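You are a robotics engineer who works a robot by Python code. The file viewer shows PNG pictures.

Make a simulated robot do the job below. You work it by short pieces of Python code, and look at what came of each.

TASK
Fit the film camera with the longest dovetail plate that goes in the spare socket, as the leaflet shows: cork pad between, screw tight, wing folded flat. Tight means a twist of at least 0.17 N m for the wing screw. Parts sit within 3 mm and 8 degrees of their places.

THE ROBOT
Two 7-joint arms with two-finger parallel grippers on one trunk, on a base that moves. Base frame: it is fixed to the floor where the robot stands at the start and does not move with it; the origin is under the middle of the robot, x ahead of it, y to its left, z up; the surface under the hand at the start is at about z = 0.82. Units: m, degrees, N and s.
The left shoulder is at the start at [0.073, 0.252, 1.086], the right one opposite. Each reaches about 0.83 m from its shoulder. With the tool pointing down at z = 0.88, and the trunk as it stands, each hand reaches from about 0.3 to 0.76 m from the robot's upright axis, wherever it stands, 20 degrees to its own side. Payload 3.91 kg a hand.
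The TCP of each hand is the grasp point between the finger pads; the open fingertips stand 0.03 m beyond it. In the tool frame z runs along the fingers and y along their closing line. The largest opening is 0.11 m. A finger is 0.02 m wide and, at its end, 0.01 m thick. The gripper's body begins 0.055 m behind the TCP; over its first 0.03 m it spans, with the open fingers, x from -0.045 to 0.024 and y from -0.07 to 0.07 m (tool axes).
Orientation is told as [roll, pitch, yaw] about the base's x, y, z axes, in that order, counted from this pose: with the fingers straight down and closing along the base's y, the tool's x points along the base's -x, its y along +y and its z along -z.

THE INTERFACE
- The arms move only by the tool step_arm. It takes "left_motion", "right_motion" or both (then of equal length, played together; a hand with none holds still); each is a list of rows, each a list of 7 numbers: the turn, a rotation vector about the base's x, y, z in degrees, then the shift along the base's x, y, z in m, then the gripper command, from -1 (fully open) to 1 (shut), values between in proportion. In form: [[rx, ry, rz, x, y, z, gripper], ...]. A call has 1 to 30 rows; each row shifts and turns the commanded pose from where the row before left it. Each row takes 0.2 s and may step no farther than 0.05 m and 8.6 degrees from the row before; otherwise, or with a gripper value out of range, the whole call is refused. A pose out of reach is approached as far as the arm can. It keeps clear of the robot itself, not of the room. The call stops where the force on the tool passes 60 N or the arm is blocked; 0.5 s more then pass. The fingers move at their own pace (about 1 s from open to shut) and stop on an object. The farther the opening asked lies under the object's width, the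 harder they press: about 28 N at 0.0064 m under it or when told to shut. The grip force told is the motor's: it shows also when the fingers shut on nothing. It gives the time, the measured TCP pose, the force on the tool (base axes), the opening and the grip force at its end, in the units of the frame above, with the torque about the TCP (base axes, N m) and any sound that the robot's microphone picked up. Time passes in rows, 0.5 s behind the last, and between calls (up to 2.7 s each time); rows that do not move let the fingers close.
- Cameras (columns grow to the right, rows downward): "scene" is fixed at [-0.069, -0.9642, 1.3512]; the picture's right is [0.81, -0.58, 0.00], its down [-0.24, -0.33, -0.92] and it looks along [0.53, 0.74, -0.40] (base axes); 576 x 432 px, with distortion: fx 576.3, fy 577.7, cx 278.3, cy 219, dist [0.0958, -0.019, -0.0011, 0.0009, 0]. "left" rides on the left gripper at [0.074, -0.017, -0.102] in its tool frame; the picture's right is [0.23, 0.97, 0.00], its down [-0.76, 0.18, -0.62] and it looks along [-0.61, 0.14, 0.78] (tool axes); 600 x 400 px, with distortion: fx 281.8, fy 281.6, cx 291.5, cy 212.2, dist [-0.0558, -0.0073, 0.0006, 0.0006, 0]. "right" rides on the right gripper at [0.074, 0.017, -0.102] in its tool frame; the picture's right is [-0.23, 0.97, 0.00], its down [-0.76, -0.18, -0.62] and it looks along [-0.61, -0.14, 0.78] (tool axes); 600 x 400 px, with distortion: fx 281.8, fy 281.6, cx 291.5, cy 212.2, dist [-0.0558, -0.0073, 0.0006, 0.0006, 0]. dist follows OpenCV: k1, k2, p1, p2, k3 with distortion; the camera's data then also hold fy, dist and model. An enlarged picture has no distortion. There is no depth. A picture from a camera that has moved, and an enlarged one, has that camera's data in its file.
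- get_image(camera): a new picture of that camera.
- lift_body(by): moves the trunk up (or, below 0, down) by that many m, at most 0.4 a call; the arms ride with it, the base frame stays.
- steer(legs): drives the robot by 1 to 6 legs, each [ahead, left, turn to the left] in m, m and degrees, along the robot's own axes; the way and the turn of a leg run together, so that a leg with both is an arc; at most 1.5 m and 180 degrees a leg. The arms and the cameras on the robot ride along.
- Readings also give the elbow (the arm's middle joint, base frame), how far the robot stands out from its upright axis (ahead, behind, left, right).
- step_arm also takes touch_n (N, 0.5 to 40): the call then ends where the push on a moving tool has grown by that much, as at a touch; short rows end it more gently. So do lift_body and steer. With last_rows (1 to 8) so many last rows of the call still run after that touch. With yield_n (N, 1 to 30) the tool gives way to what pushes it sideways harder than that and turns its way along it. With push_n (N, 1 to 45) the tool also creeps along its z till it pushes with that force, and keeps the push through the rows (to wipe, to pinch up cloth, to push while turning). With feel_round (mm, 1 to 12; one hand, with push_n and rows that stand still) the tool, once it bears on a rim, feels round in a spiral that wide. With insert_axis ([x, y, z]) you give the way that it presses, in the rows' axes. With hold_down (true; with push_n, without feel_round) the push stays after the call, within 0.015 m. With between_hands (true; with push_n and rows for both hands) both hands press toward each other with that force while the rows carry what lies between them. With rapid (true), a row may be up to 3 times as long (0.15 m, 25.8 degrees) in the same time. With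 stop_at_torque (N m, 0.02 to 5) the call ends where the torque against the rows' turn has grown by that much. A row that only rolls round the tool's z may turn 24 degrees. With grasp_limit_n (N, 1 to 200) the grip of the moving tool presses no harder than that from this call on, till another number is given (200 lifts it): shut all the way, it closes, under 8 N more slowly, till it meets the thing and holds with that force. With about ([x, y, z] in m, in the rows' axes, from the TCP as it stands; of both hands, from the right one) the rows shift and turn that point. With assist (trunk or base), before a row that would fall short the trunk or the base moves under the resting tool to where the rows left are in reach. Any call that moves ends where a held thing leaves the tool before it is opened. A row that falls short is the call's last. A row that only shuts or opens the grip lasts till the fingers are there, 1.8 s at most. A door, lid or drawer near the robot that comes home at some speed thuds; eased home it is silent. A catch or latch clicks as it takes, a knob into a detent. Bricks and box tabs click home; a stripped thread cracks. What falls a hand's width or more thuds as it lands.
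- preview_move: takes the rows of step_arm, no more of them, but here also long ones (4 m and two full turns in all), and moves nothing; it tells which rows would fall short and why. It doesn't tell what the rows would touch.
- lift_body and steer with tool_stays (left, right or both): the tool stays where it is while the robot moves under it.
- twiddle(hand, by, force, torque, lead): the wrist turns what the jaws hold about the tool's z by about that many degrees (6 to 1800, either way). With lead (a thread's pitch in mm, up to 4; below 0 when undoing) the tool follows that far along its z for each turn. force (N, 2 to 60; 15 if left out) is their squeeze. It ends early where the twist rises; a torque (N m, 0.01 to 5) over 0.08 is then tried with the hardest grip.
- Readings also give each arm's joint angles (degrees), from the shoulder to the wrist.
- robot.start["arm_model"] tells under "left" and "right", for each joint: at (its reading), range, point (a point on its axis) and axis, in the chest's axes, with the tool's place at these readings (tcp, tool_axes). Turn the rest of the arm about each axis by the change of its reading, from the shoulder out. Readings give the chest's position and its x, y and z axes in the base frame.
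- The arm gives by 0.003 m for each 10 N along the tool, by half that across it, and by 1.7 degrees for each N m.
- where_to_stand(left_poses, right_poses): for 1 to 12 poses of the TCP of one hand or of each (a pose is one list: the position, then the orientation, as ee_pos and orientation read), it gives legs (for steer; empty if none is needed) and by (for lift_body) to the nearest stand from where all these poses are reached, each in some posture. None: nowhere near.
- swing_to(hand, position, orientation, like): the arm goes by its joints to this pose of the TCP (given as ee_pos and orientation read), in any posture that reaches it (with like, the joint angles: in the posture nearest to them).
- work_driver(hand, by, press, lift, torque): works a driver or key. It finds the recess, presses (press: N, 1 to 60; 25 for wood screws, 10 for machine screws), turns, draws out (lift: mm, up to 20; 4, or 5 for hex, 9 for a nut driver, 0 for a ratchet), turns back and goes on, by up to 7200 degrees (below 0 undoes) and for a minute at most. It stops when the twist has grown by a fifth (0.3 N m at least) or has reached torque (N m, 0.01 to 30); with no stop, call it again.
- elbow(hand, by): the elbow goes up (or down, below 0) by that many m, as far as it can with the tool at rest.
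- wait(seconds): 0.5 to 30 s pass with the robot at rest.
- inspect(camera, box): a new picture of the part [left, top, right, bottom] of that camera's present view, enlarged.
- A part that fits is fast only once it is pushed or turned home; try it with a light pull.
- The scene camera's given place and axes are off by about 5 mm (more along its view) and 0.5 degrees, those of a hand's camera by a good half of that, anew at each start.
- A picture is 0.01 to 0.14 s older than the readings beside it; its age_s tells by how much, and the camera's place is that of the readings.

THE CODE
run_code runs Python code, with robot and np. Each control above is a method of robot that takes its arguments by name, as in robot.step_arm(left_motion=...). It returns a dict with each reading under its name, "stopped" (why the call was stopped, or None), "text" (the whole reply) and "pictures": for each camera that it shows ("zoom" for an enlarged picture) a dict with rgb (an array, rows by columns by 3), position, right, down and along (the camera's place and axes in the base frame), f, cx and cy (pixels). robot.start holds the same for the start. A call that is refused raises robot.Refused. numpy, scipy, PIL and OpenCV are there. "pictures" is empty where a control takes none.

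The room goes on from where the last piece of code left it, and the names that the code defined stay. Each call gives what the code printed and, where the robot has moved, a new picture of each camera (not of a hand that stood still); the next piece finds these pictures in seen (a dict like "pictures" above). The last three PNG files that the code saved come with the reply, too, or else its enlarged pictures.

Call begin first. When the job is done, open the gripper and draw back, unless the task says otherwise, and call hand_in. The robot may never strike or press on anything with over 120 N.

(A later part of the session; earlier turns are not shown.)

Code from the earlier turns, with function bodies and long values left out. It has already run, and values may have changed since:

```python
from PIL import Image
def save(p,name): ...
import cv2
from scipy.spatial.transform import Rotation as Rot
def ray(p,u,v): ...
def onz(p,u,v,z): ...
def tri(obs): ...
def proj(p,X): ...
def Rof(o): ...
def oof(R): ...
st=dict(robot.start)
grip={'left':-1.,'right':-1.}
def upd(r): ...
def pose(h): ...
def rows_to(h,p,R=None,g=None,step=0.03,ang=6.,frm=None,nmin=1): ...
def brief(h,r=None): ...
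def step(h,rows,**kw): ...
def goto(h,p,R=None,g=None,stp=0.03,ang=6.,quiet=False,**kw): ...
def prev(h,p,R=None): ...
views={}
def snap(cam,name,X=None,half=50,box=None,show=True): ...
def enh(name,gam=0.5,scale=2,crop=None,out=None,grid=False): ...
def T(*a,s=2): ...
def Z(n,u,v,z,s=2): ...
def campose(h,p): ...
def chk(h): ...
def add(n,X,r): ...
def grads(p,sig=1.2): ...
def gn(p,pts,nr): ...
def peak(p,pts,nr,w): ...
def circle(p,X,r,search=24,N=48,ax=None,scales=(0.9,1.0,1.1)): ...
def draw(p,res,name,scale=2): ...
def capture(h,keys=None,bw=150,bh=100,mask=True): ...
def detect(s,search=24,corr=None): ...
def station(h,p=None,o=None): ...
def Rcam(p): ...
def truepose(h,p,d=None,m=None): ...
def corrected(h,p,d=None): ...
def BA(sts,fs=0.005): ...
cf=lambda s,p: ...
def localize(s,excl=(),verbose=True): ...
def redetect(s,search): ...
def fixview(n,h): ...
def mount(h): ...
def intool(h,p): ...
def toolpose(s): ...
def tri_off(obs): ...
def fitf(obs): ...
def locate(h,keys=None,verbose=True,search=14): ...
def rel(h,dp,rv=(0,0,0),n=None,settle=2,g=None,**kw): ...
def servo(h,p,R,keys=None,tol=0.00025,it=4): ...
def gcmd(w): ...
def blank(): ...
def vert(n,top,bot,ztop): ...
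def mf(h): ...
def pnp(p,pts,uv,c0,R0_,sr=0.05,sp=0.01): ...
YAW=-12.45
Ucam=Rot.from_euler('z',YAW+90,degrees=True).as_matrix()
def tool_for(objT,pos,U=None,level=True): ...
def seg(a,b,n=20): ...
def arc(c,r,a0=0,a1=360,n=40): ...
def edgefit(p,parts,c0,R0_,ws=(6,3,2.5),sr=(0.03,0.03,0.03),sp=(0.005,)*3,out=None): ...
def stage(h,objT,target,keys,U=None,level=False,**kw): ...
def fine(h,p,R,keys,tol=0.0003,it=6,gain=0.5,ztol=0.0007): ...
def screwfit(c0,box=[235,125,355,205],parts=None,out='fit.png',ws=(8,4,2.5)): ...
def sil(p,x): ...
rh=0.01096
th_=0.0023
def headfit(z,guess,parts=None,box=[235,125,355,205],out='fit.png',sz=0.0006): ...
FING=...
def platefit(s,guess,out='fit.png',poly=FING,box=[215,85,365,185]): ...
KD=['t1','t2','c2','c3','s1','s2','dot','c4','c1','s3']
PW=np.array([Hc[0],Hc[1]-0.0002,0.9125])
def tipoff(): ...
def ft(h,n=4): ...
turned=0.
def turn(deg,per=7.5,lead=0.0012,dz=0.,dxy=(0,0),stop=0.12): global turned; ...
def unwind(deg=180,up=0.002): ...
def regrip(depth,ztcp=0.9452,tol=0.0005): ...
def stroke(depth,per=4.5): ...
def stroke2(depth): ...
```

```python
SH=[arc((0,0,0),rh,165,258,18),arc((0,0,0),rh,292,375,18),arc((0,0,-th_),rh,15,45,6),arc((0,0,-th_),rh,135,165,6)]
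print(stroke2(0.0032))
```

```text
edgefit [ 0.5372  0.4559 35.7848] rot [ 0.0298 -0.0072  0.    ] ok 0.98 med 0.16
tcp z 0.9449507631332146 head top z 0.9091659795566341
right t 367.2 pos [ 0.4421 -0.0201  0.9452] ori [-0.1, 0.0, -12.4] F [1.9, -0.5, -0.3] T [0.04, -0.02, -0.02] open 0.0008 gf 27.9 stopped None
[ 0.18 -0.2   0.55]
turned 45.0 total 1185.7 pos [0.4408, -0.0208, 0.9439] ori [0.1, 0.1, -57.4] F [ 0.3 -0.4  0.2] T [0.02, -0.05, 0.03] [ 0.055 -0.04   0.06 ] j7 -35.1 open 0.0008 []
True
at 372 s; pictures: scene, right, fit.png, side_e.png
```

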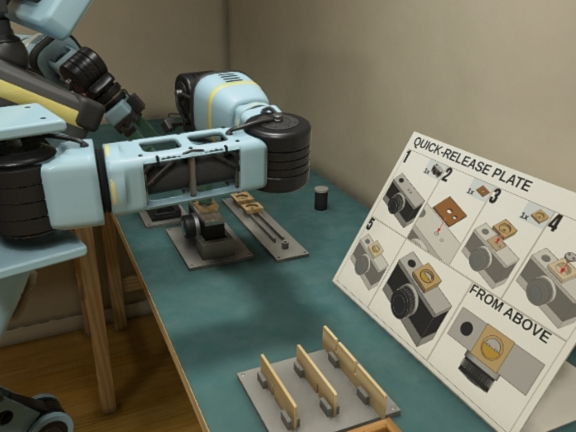

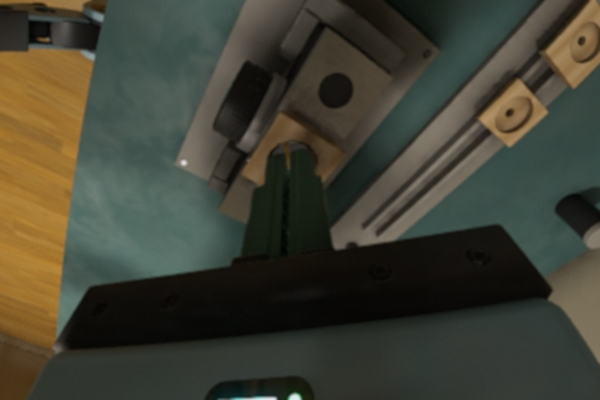

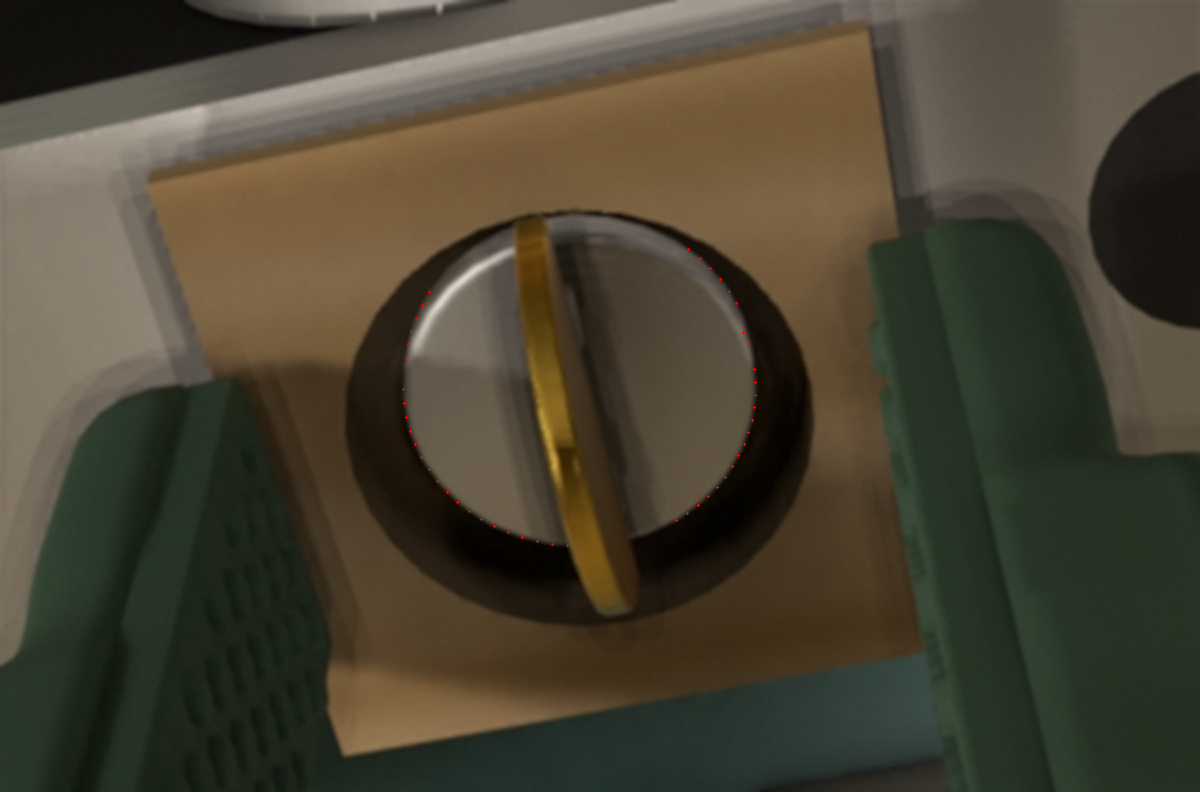

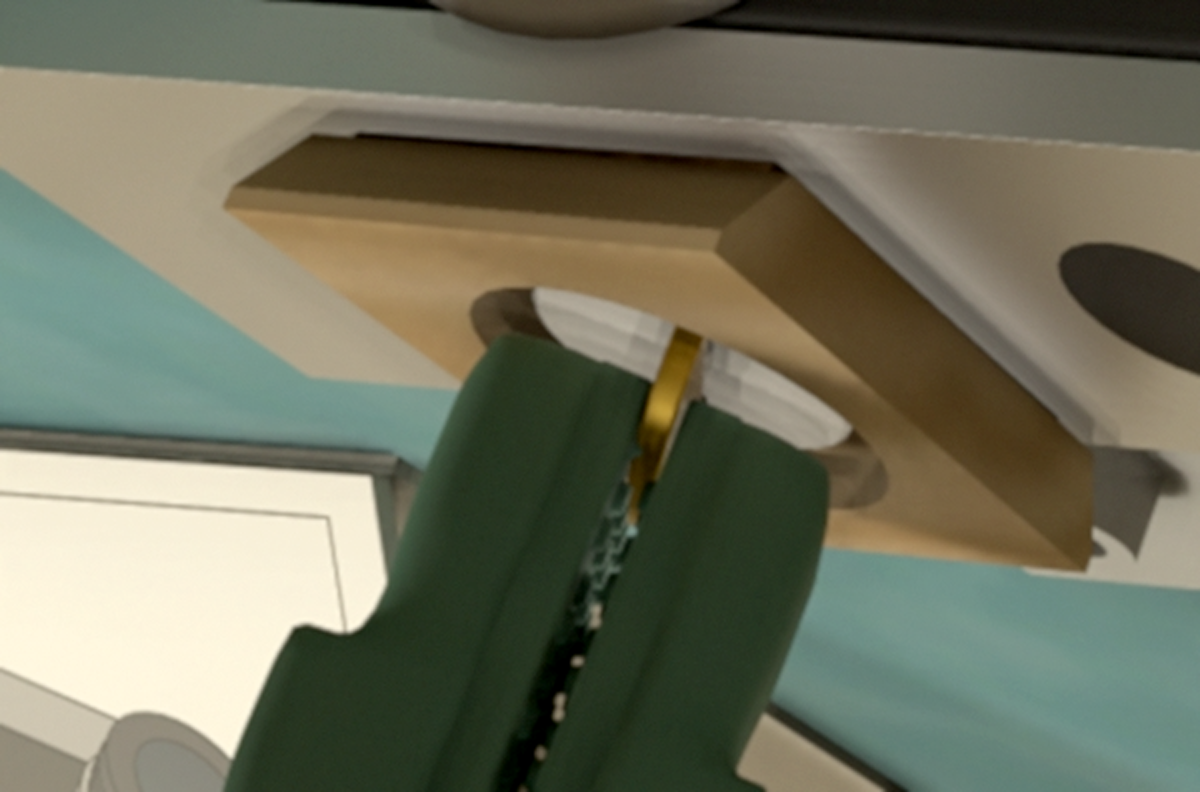

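```python
def tight(deg,n=4,nread=6):
    global turned
    y0=st['right_orientation'][2]
    r=step('right',[[0,0,-deg/n,0,0,-0.00127*deg/360/n,1.0]]*n,stop_at_torque=0.15)
    T0=st['right_ft_torque'][2];extra=[l for l in r['text'].split('\n') if not l.startswith(('left','right','time','trunk','robot','stands','chest'))]
    F,T_=ft('right',nread);dy=(y0-st['right_orientation'][2]+20)%360-20;turned+=dy
    print('total',round(turned,1),'yaw',st['right_orientation'][2],'Tz first',T0,'mean T',T_.round(3),'F',F.round(1),'open',st['right_opening'],st['right_grasp_force'],extra)
    return T_[2]
for i in range(5):
    tz=tight(8)
    if tz>0.13: break
z=snap('left','side',PW,half=33,show=False);enh('side',0.7)
```

```text
total 1193.6 yaw -65.3 Tz first 0.03 mean T [-0.04  -0.093  0.022] F [ 1.  -1.4 -0.1] open 0.0008 28.4 []
total 1201.6 yaw -73.3 Tz first 0.03 mean T [-0.02  -0.065  0.025] F [ 0.1 -0.1 -2.6] open 0.0008 27.7 []
total 1209.6 yaw -81.3 Tz first 0.03 mean T [ 0.085 -0.027  0.023] F [-0.7 -0.6 -0. ] open 0.0008 28.0 []
total 1217.6 yaw -89.3 Tz first 0.03 mean T [ 0.038 -0.038  0.027] F [-0.3 -0.7  0.2] open 0.0008 28.0 []
total 1225.4 yaw -97.1 Tz first 0.08 mean T [-0.022 -0.098  0.022] F [ 1.  -1.7  0. ] open 0.0008 27.8 []
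at 394 s; pictures: scene, right, side_e.png
```

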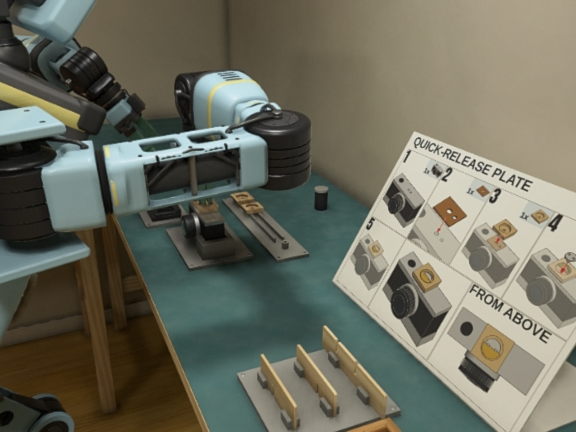

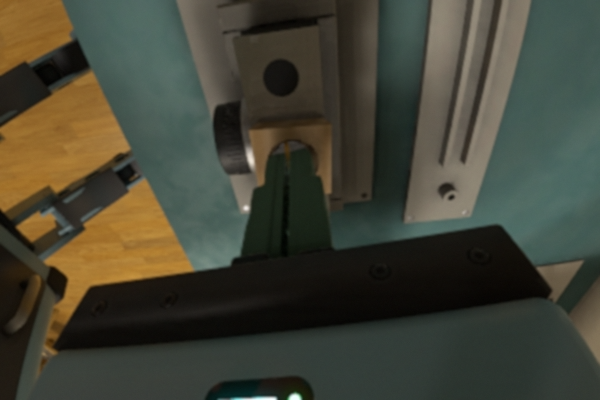

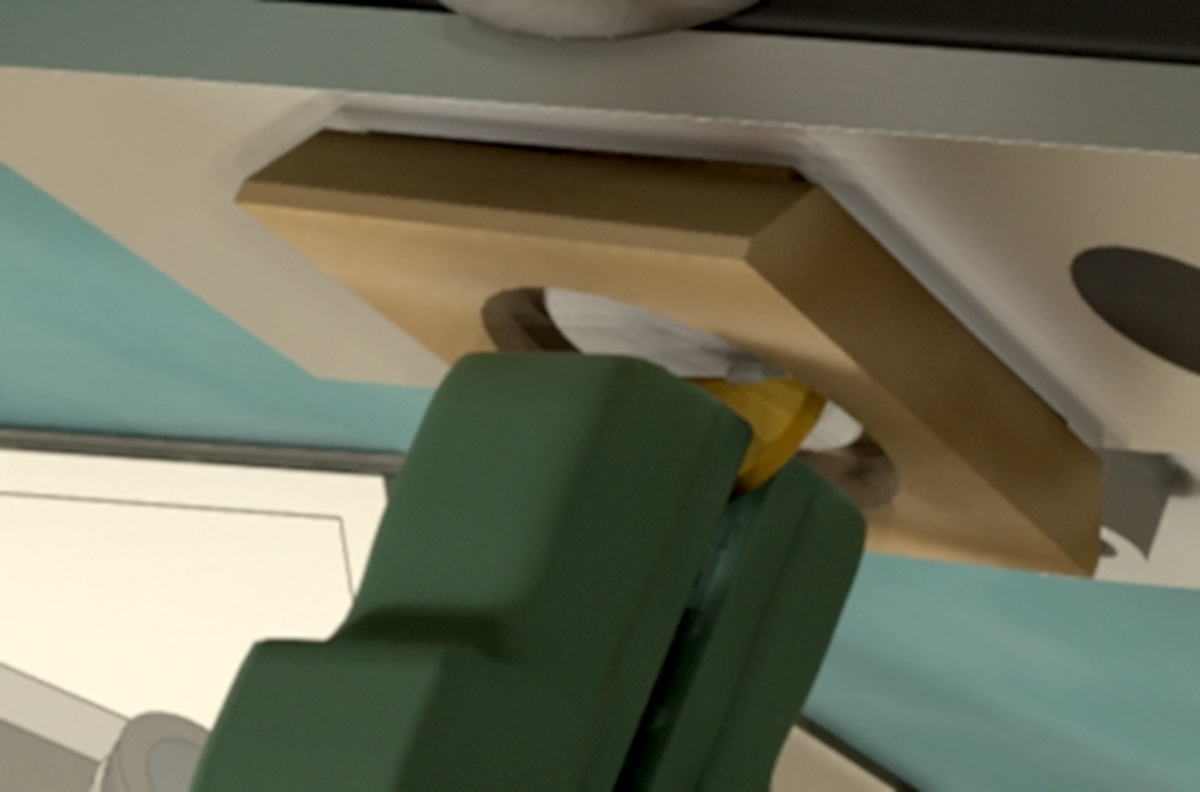

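```python
def plate_yaw(poly=FING):
    s=locate('right',KD,verbose=False)
    global Ucam
    U_=Ucam;best=None
    try:
        Ucam=Rot.from_euler('z',plate_yaw.g,degrees=True).as_matrix()@U_
        c,U=platefit(s,PW,poly=poly)
    finally: Ucam=U_
    W=s['tool'][1]@U;y=np.degrees(np.arctan2(W[1,0],W[0,0]))-90-YAW
    print('plate yaw off',round(y,2),'centre off',(s['tool'][0]+s['tool'][1]@c-PW)*1000);plate_yaw.g=y;return y
plate_yaw.g=-3.
plate_yaw();plate_yaw()
for i in range(4):
    tz=tight(8,nread=5)
    if tz>0.12: break
plate_yaw()
z=snap('left','side',PW,half=33,show=False);enh('side',0.7)
```

```text
edgefit [ 0.5258  1.3344 32.1075] rot [-0.035  -0.0207  0.3266] ok 1.0 med 0.24
plate yaw off -3.33 centre off [0.3648 0.1667 0.0172]
edgefit [ 0.5312  1.3338 32.0981] rot [-0.0359 -0.0213  0.0053] ok 1.0 med 0.25
plate yaw off -3.33 centre off [0.3655 0.173  0.0247]
total 1233.7 yaw -105.4 Tz first 0.05 mean T [-0.094 -0.09   0.036] F [ 1.2 -1.5  0. ] open 0.0008 28.2 []
total 1241.5 yaw -113.2 Tz first 0.02 mean T [-0.084 -0.09   0.042] F [ 0.6 -1.1 -2.8] open 0.0008 28.4 []
total 1249.6 yaw -121.3 Tz first 0.1 mean T [-0.136 -0.036  0.04 ] F [-0.7 -2.6 -0.2] open 0.0008 28.2 []
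total 1257.5 yaw -129.2 Tz first 0.07 mean T [-0.01  -0.074  0.054] F [-0.1 -0.7 -0.1] open 0.0008 28.0 []
edgefit [ 0.8736  1.2233 32.049 ] rot [0.01   0.0128 2.3755] ok 0.88 med 0.19
plate yaw off -5.71 centre off [0.913  0.3106 0.4128]
at 409 s; pictures: scene, right, fit.png, side_e.png
```

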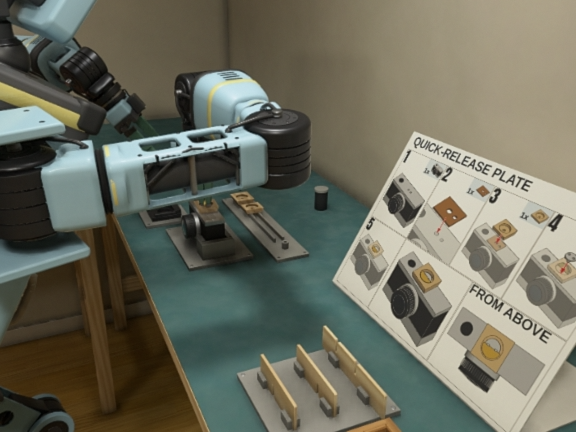

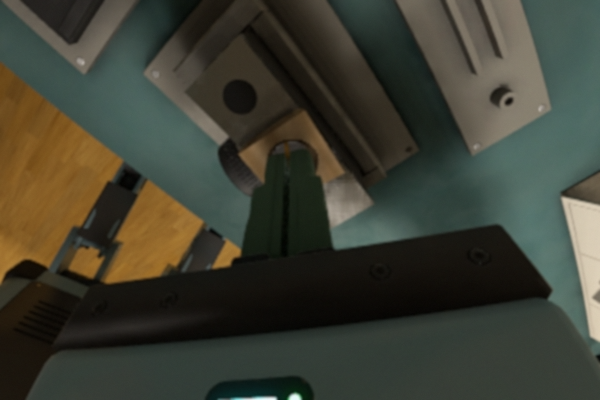

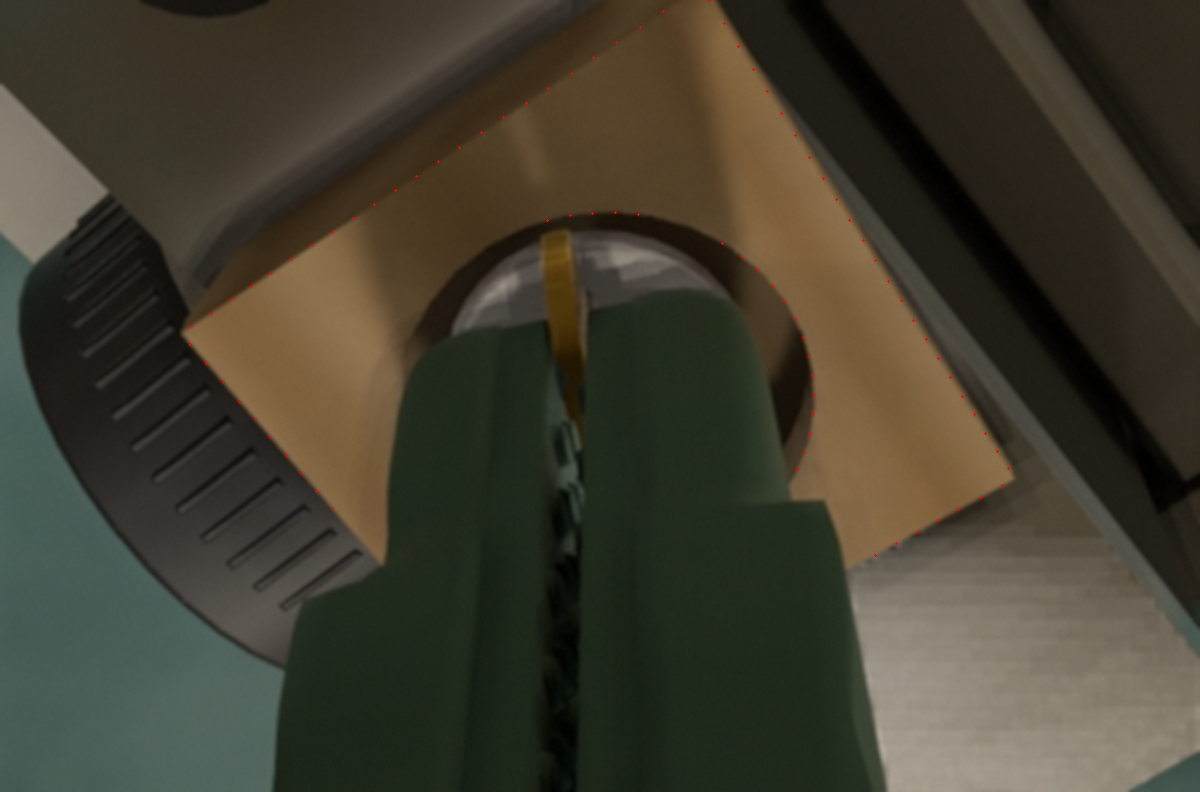

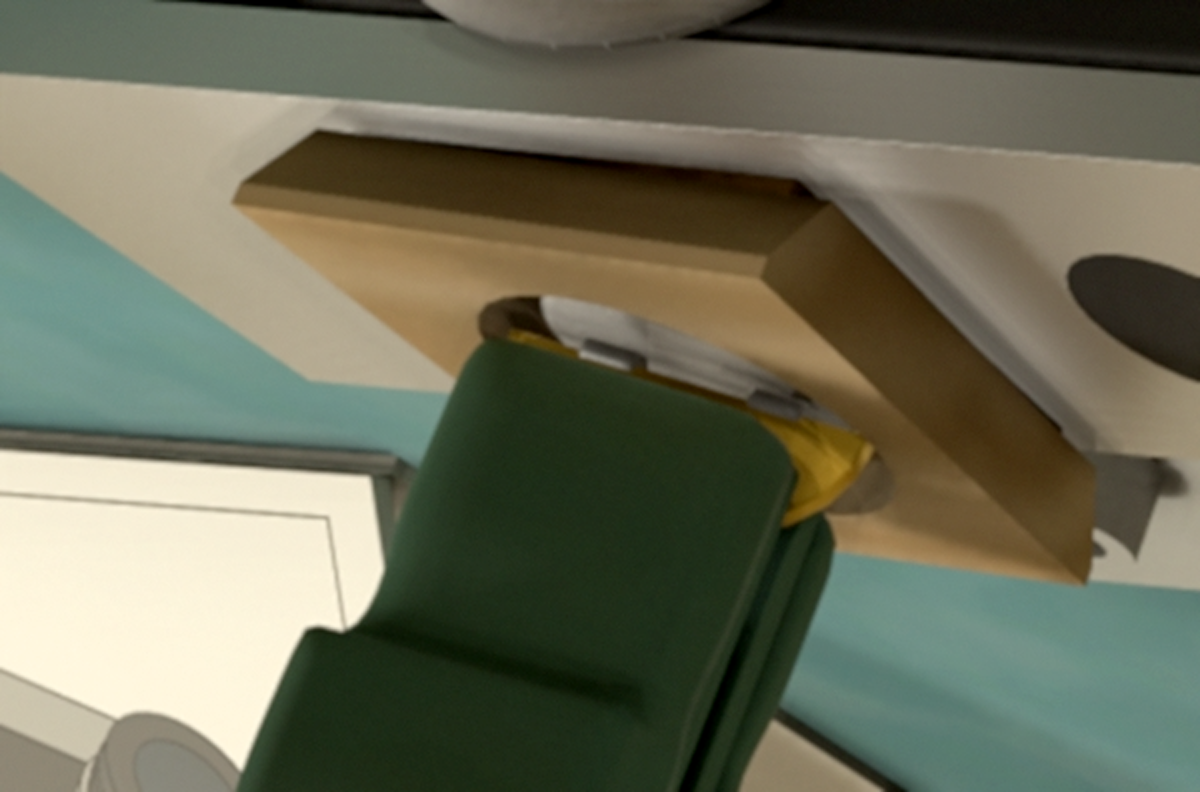

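```python
tz=tight(8,n=3,nread=3)
plate_yaw()
z=snap('left','side',PW,half=33,show=False);enh('side',0.7)
```

```text
total 1265.5 yaw -137.2 Tz first 0.08 mean T [-0.063 -0.03   0.067] F [ 0.  -1.2 -1.3] open 0.0008 28.3 []
edgefit [ 0.9637  1.2573 32.0692] rot [0.0698 0.0242 0.6716] ok 0.97 med 0.35
plate yaw off -6.38 centre off [0.7978 0.4491 0.4765]
at 412 s; pictures: scene, right, fit.png, side_e.png
```

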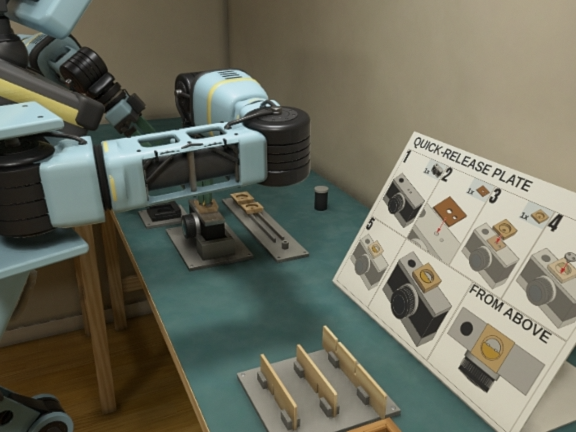

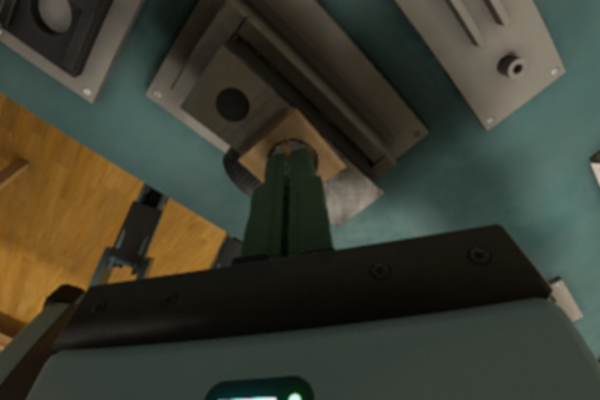

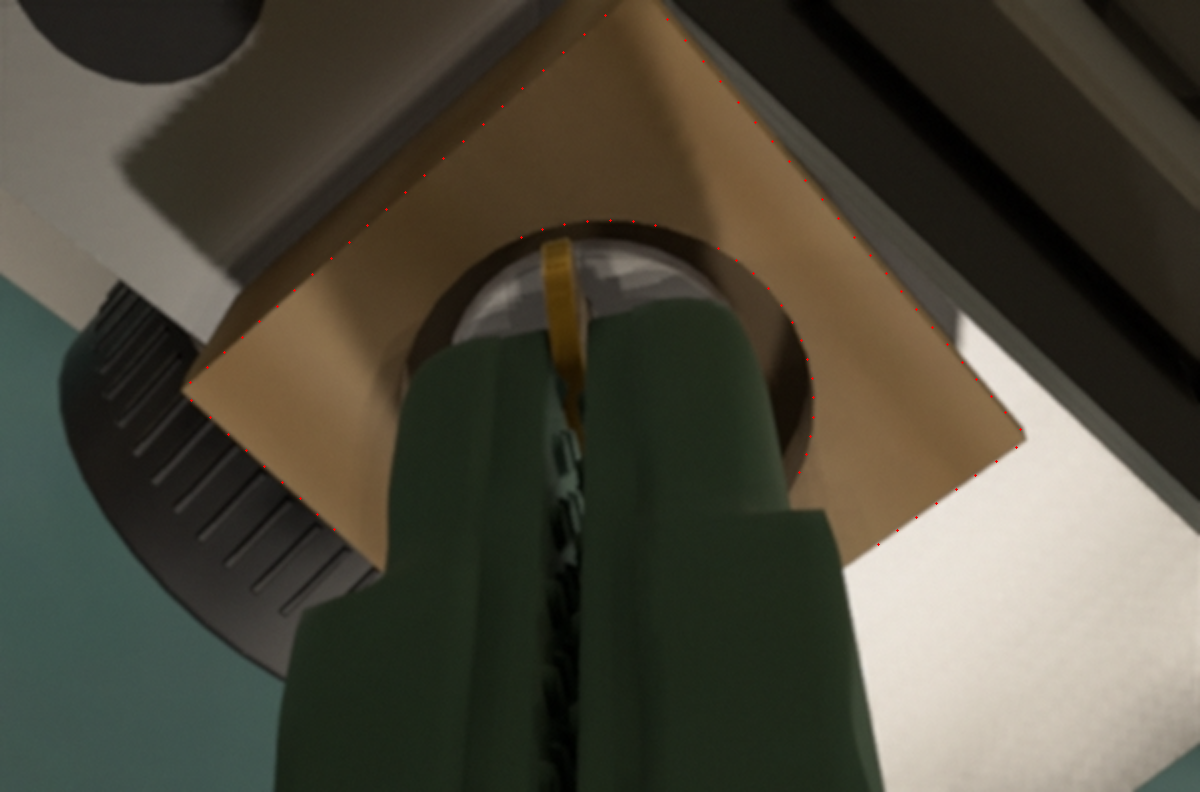

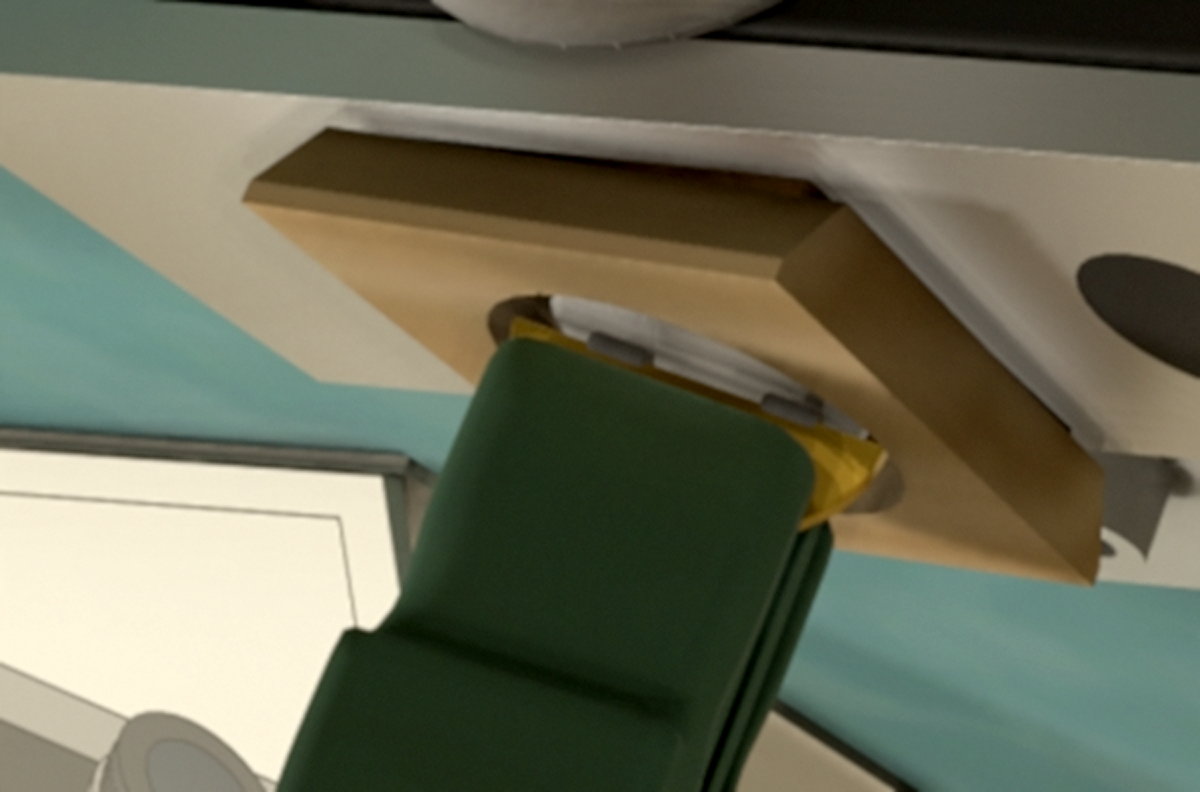

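```python
step('right',[[0,0,0.8,0,0,0,1.0]])
wing_yaw=st['right_orientation'][2];print('wing yaw',wing_yaw)
step('right',[[0,0,0,0,0,0,gcmd(0.054)]]*5);brief('right')
rel('right',[0,0,0.004],n=1)
dy=(YAW-6.4)-st['right_orientation'][2]
step('right',[[0,0,dy/9,0,0,0,grip['right']]]*9+[[0,0,0,0,0,0,grip['right']]]*2);brief('right')
NOF=np.array([(0,0),(1,0),(0,1)],np.float32)
plate_yaw(NOF)
z=snap('left','side',PW,half=33,show=False);enh('side',0.6)
```

```text
wing yaw -136.8
right t 414.6 pos [ 0.4403 -0.0196  0.9454] ori [-0.2, 0.0, -136.8] F [-0.9, 0.5, -0.5] T [0.04, 0.03, 0.0] open 0.0543 gf 0.1 stopped None
right t 417.6 pos [ 0.4397 -0.0191  0.9495] ori [-0.1, 0.1, -18.6] F [-0.1, 0.1, 0.5] T [0.0, -0.01, 0.03] open 0.0543 gf 0.0 stopped None
edgefit [-1.7211  0.4337 37.2354] rot [ 0.0283 -0.0543 -0.4262] ok 0.89 med 0.19
plate yaw off -5.95 centre off [ 0.3851  0.4325 -0.0423]
at 418 s; pictures: scene, right, fit.png, side_e.png
```

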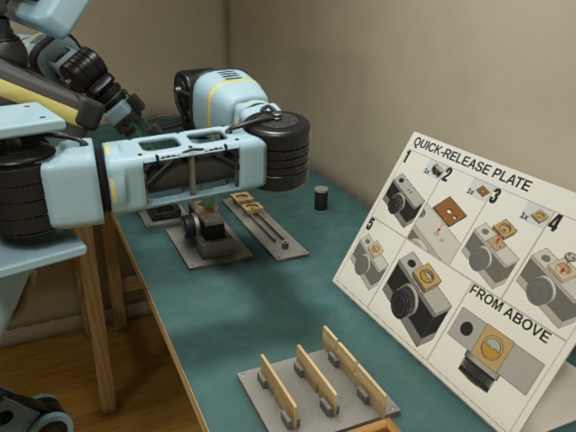

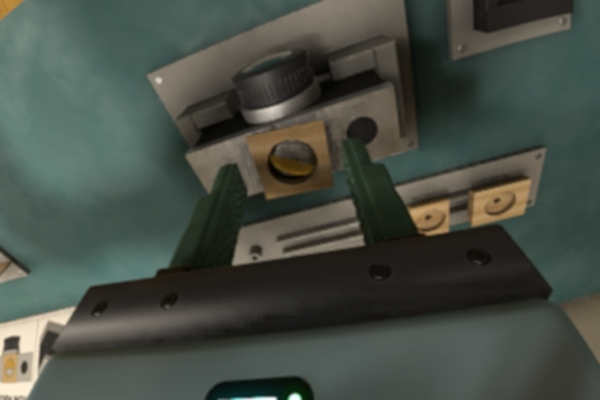

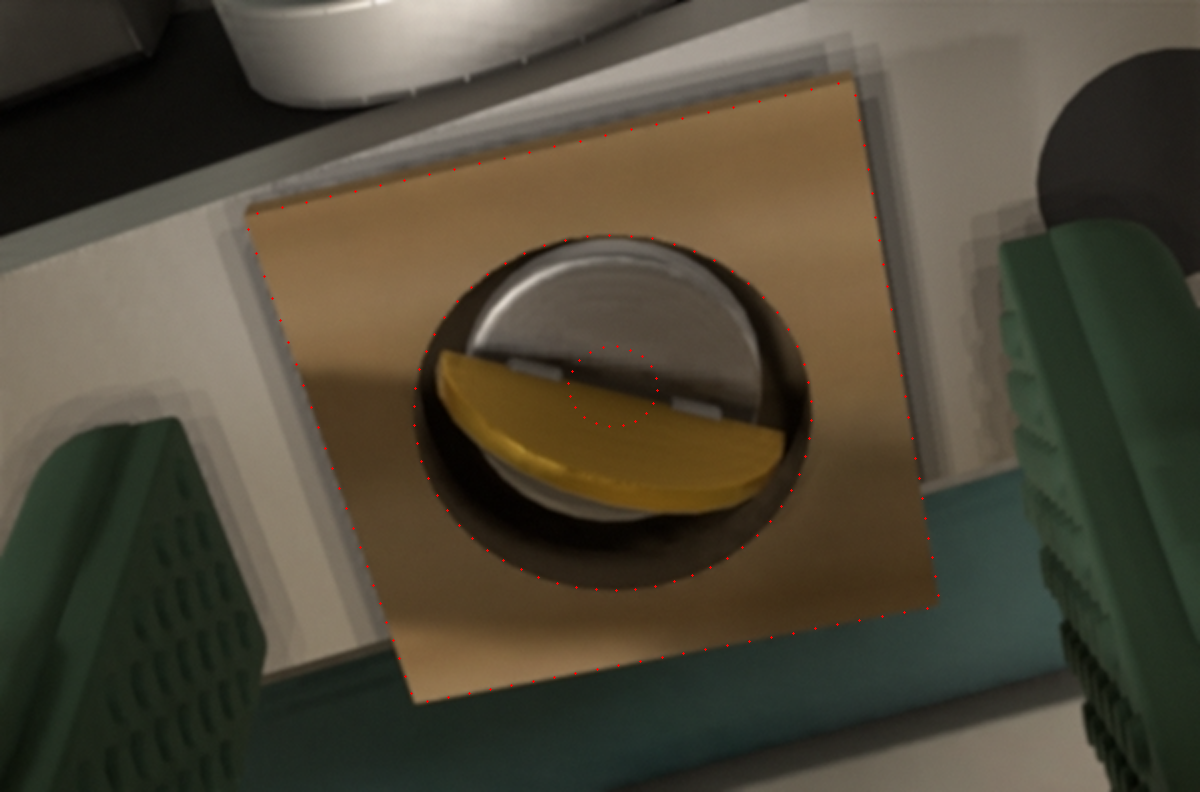

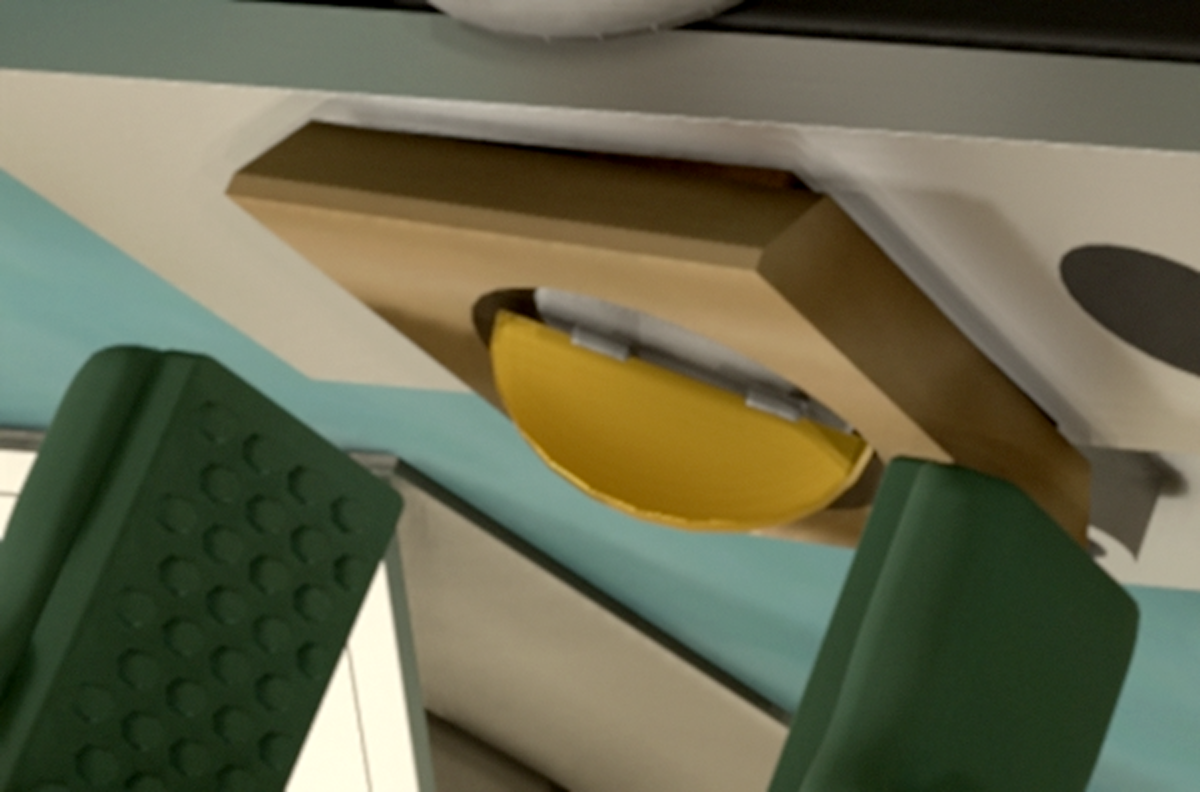

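```python
d=pose('right')[1]@np.array([-0.0018,-0.0001,0.0132]);rel('right',d,n=6,touch_n=4);brief('right')
plate_yaw(NOF)
assert not st['stopped']
step('right',[[0,0,0,0,0,0,1.0]]*6,grasp_limit_n=25);brief('right');print(ft('right',2))
r=step('right',[[0,0,1.0,0,0,0,1.0]]*5,stop_at_torque=0.35);brief('right');print(ft('right',2))
plate_yaw.g=-1.5;plate_yaw(NOF)
z=snap('left','side',PW,half=33,show=False);enh('side',0.6)
```

```text
right t 419.4 pos [ 0.4415 -0.0212  0.9369] ori [-0.1, 0.0, -18.8] F [-0.2, 0.7, -0.4] T [0.01, -0.02, 0.02] open 0.0543 gf 0.1 stopped None
edgefit [ 1.0977  1.0961 23.9118] rot [ 0.0415 -0.0386  0.0124] ok 0.89 med 0.2
plate yaw off -5.96 centre off [0.1921 0.4339 0.1454]
right t 421.2 pos [ 0.4415 -0.0212  0.9371] ori [-0.1, 0.0, -18.8] F [-0.2, -0.3, -0.4] T [0.01, 0.01, 0.02] open 0.0409 gf 23.7 stopped None
(array([ 0.18 , -0.125, -0.305]), array([ 0.02 , -0.005, -0.005]))
STOPPED stopped in row 3 (right hand): the torque grew by the amount asked; the commanded pose is now the measured one
right t 423.2 pos [ 0.4416 -0.0212  0.9371] ori [0.0, 0.0, -17.7] F [-0.5, -0.1, -0.1] T [-0.08, 0.04, -0.04] open 0.0409 gf 24.3 stopped stopped in row 3 (right hand): the torque grew by the amount asked; the commanded pose is now the measured one
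(array([-0.46 , -0.055, -0.065]), array([0.015, 0.   , 0.01 ]))
edgefit [ 0.7716  0.6192 24.3458] rot [-0.0109 -0.0016  0.4411] ok 0.52 med 0.26
plate yaw off -1.94 centre off [ 0.7556 -0.1853 -0.2028]
at 424 s; pictures: scene, right, fit.png, side_e.png
```

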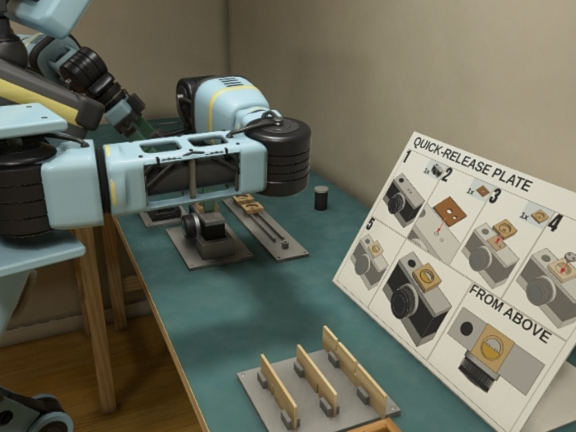

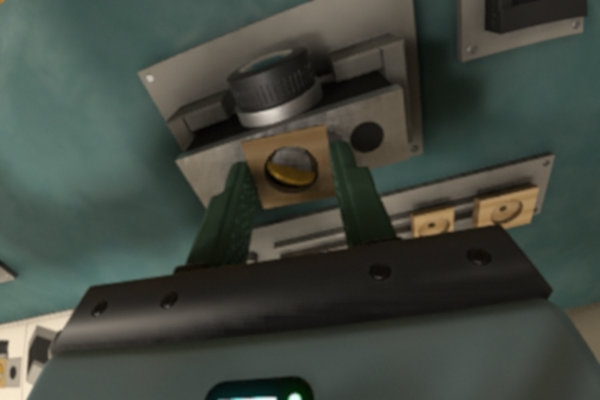

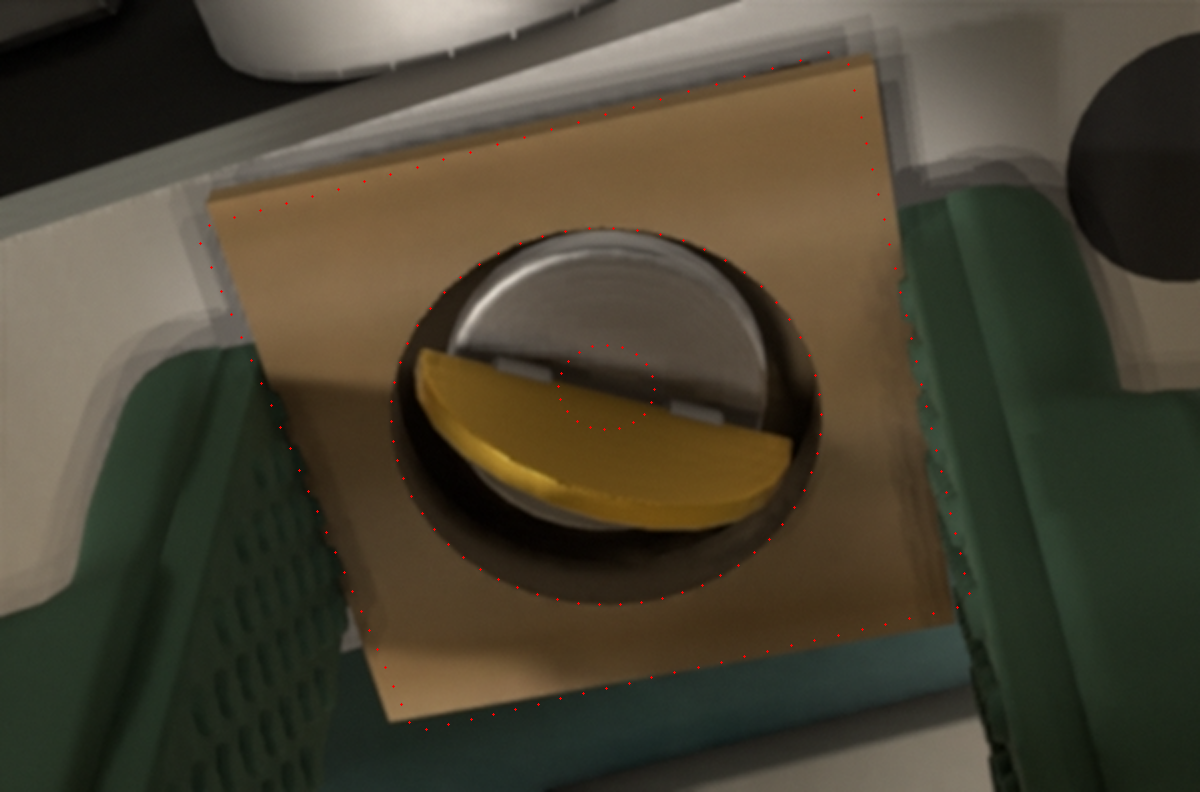

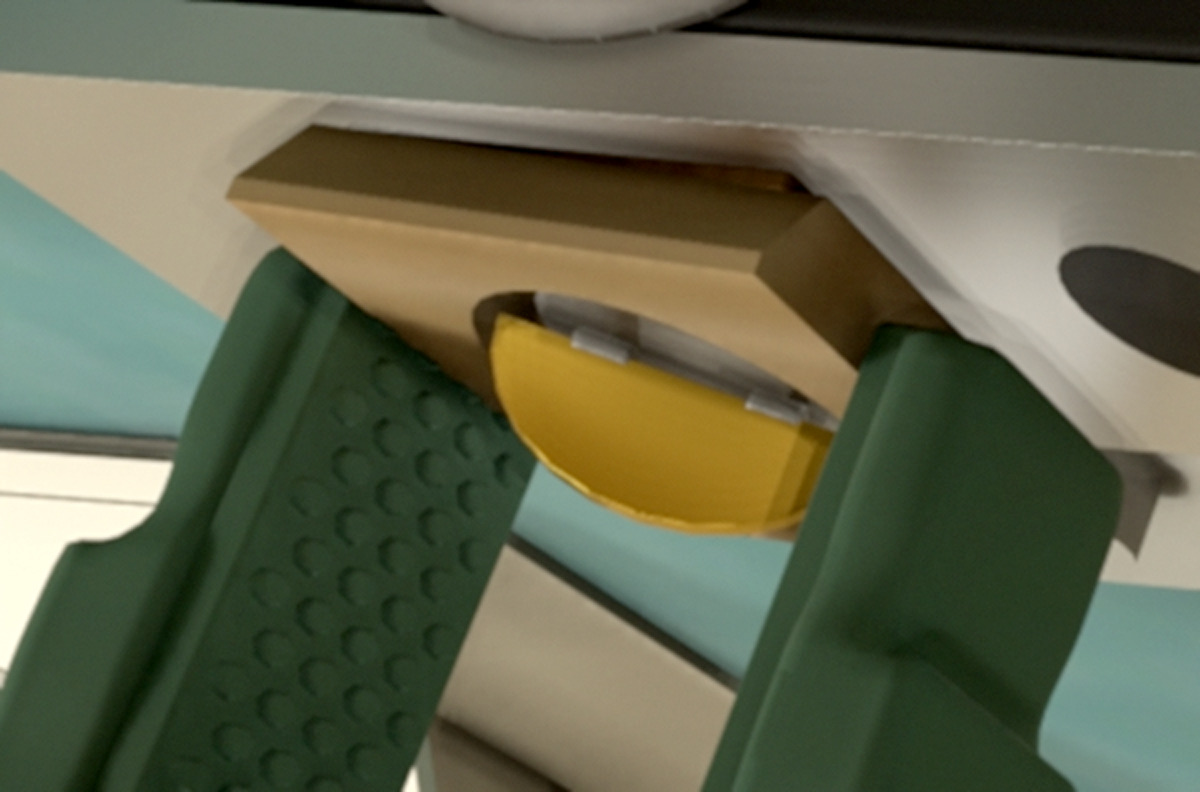

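```python
r=step('right',[[0,0,0.12,0,0,0,1.0]]*30,stop_at_torque=0.3);brief('right')
plate_yaw.g=st['right_orientation'][2]-YAW;plate_yaw(NOF)
z=snap('left','side',PW,half=33,show=False);enh('side',0.6)
```

```text
STOPPED stopped in row 13 (right hand): the torque grew by the amount asked; the commanded pose is now the measured one
right t 428.8 pos [ 0.4419 -0.021   0.9371] ori [-0.1, 0.0, -17.3] F [-0.2, 0.1, -0.5] T [-0.02, -0.01, -0.04] open 0.0409 gf 23.3 stopped stopped in row 13 (right hand): the torque grew by the amount asked; the commanded pose is now the measured one
edgefit [ 0.9587  0.6678 24.0137] rot [ 0.0221 -0.0266  0.4647] ok 0.81 med 0.21
plate yaw off -5.31 centre off [ 0.5219  0.0134 -0.15  ]
at 429 s; pictures: scene, fit.png, side_e.png
```

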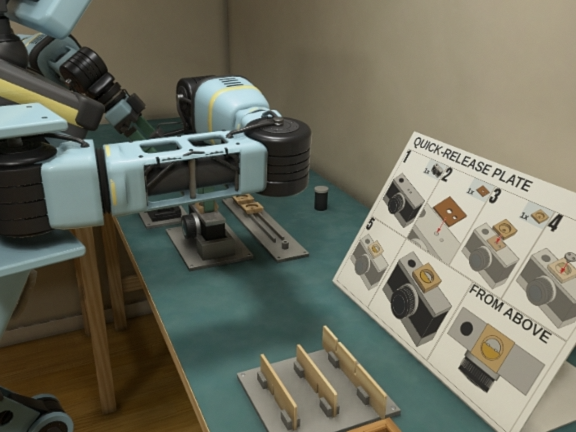

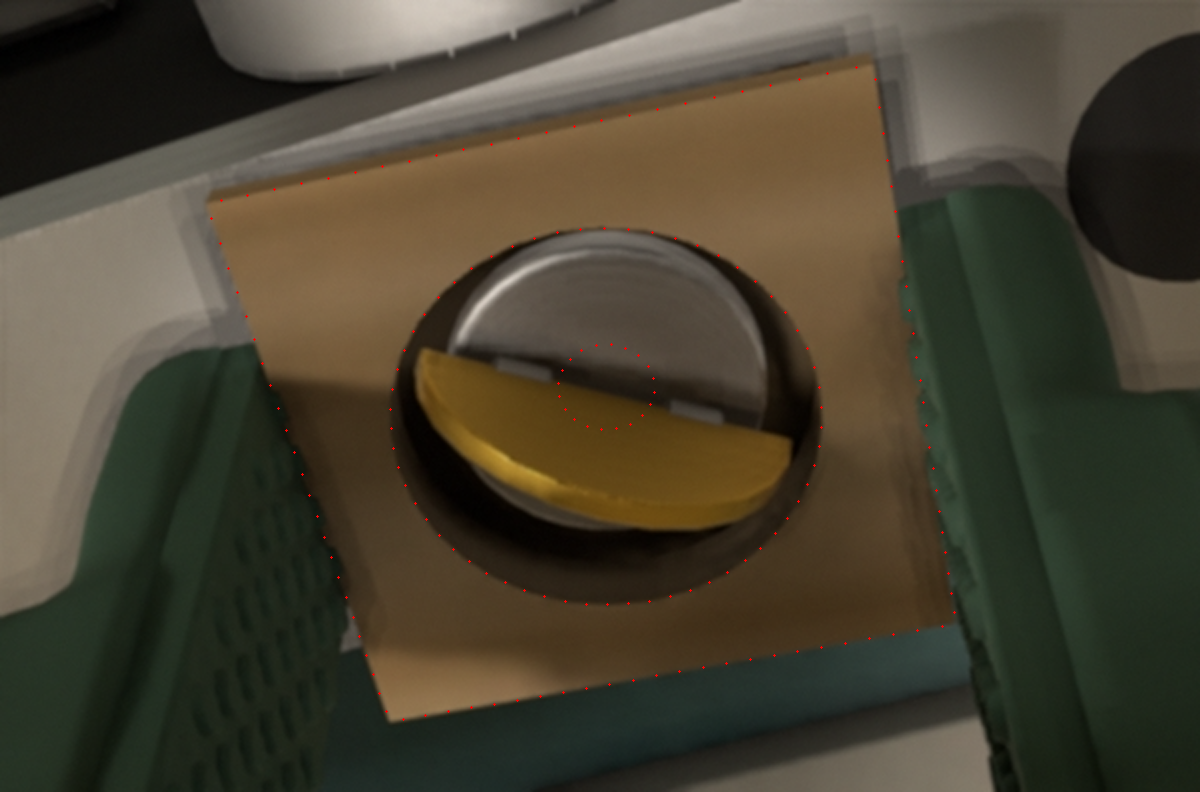

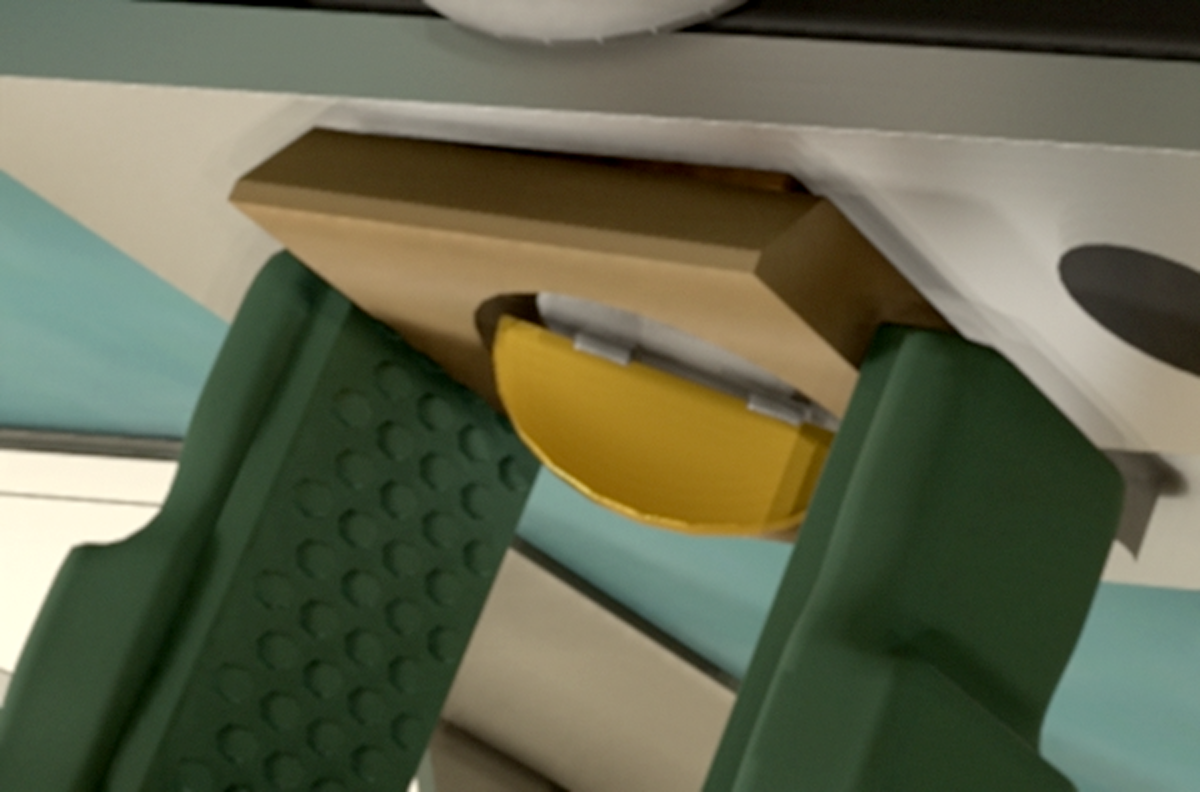

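```python
step('right',[[0,0,0,0,0,0,gcmd(0.054)]]*4)
rel('right',[0,0,0.014],n=3)
SL=locate('left',['t4','c4','Br','Cr','Bh','Ch','s4','s3','c3'],verbose=True)
def linefit(p,A_,B_,search=14,n=30):
    """horizontal edge near A_-B_; returns its azimuth (deg) and mid point"""
    A_=np.array(A_);B_=np.array(B_);uv=proj(p,A_+np.linspace(0,1,n)[:,None]*(B_-A_));d=uv[-1]-uv[0];nr=np.array([d[1],-d[0]])/np.linalg.norm(d);w=np.linspace(0,1,n)[:,None]
    g=np.arange(-search,search+.1,1.);best=(-1,)
    for a0 in g:
        sc=np.sqrt(gn(p,uv[None]+((a0*(1-w))[None]+g[:,None,None]*w[None])*nr,nr)).mean(1);i=sc.argmax()
        if sc[i]>best[0]: best=(sc[i],a0,g[i])
    uv=uv+(best[1]*(1-w)+best[2]*w)*nr;t,m,ok=peak(p,uv,np.tile(nr,(n,1)),2.5);e=(uv+t[:,None]*nr)[ok]
    Q=np.array([onz(p,u,v,A_[2]) for u,v in e]);vx,vy,x0,y0=cv2.fitLine((Q[:,:2]*1000).astype('float32'),cv2.DIST_HUBER,0.1,0.001,0.001).ravel()
    az=np.degrees(np.arctan2(vy,vx));ref=np.degrees(np.arctan2(*(B_-A_)[[1,0]]));az=(az-ref+90)%180-90+ref
    return az,np.array([x0,y0])/1000,e
def sidecheck(g,show=True):
    z=snap('left','side',PW,half=33,show=False);p=corrected('left',z,SL['d']);views['sidec']=p
    C=lambda u,v,w,rot=0:np.array([PW[0],PW[1],0])+Rot.from_euler('z',rot,degrees=True).as_matrix()@Ucam@np.array([u,v,0])+[0,0,w]
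    a1,m1,e1=linefit(p,C(-0.040,0.020,0.9007),C(0.040,0.020,0.9007),12)
    a2,m2,e2=linefit(p,C(-0.019,0.0209,0.9122,g),C(0.019,0.0209,0.9122,g),5)
    a3,m3,e3=linefit(p,C(0.0209,0.019,0.9122,g),C(0.0209,-0.019,0.9122,g),7)
    print('camera',round(a1-90-YAW,2),'plate vs camera: front',round(a2-a1,2),'end',round(a3+90-a1,2))
    if show:
        enh('side',0.55);im=np.array(Image.open('side_e.png'))
        for u,v in np.r_[e1,e2,e3][::2]: cv2.circle(im,(int(u*2+.5),int(v*2+.5)),1,(255,0,0),-1)
        Image.fromarray(im).save('side_e.png')
    return a2-a1
sidecheck(-5.5)
```

```text
loc d [ 1.4966  0.1365  0.1227  1.8175 -0.8619  0.6563] {'c4': 0.1, 'Br': 0.2, 'Cr': 0.1, 'Bh': 0.2, 'Ch': 0.1, 's4': 2.3}
tool by landmarks [0.425  0.1923 0.9936] [ -0.6785 -37.8125 -27.6765] reading [0.4252 0.1917 0.9922] [-0.8, -37.6, -27.8]
camera 0.66 plate vs camera: front -6.04 end -6.06
at 431 s; pictures: scene, right, side_e.png
```

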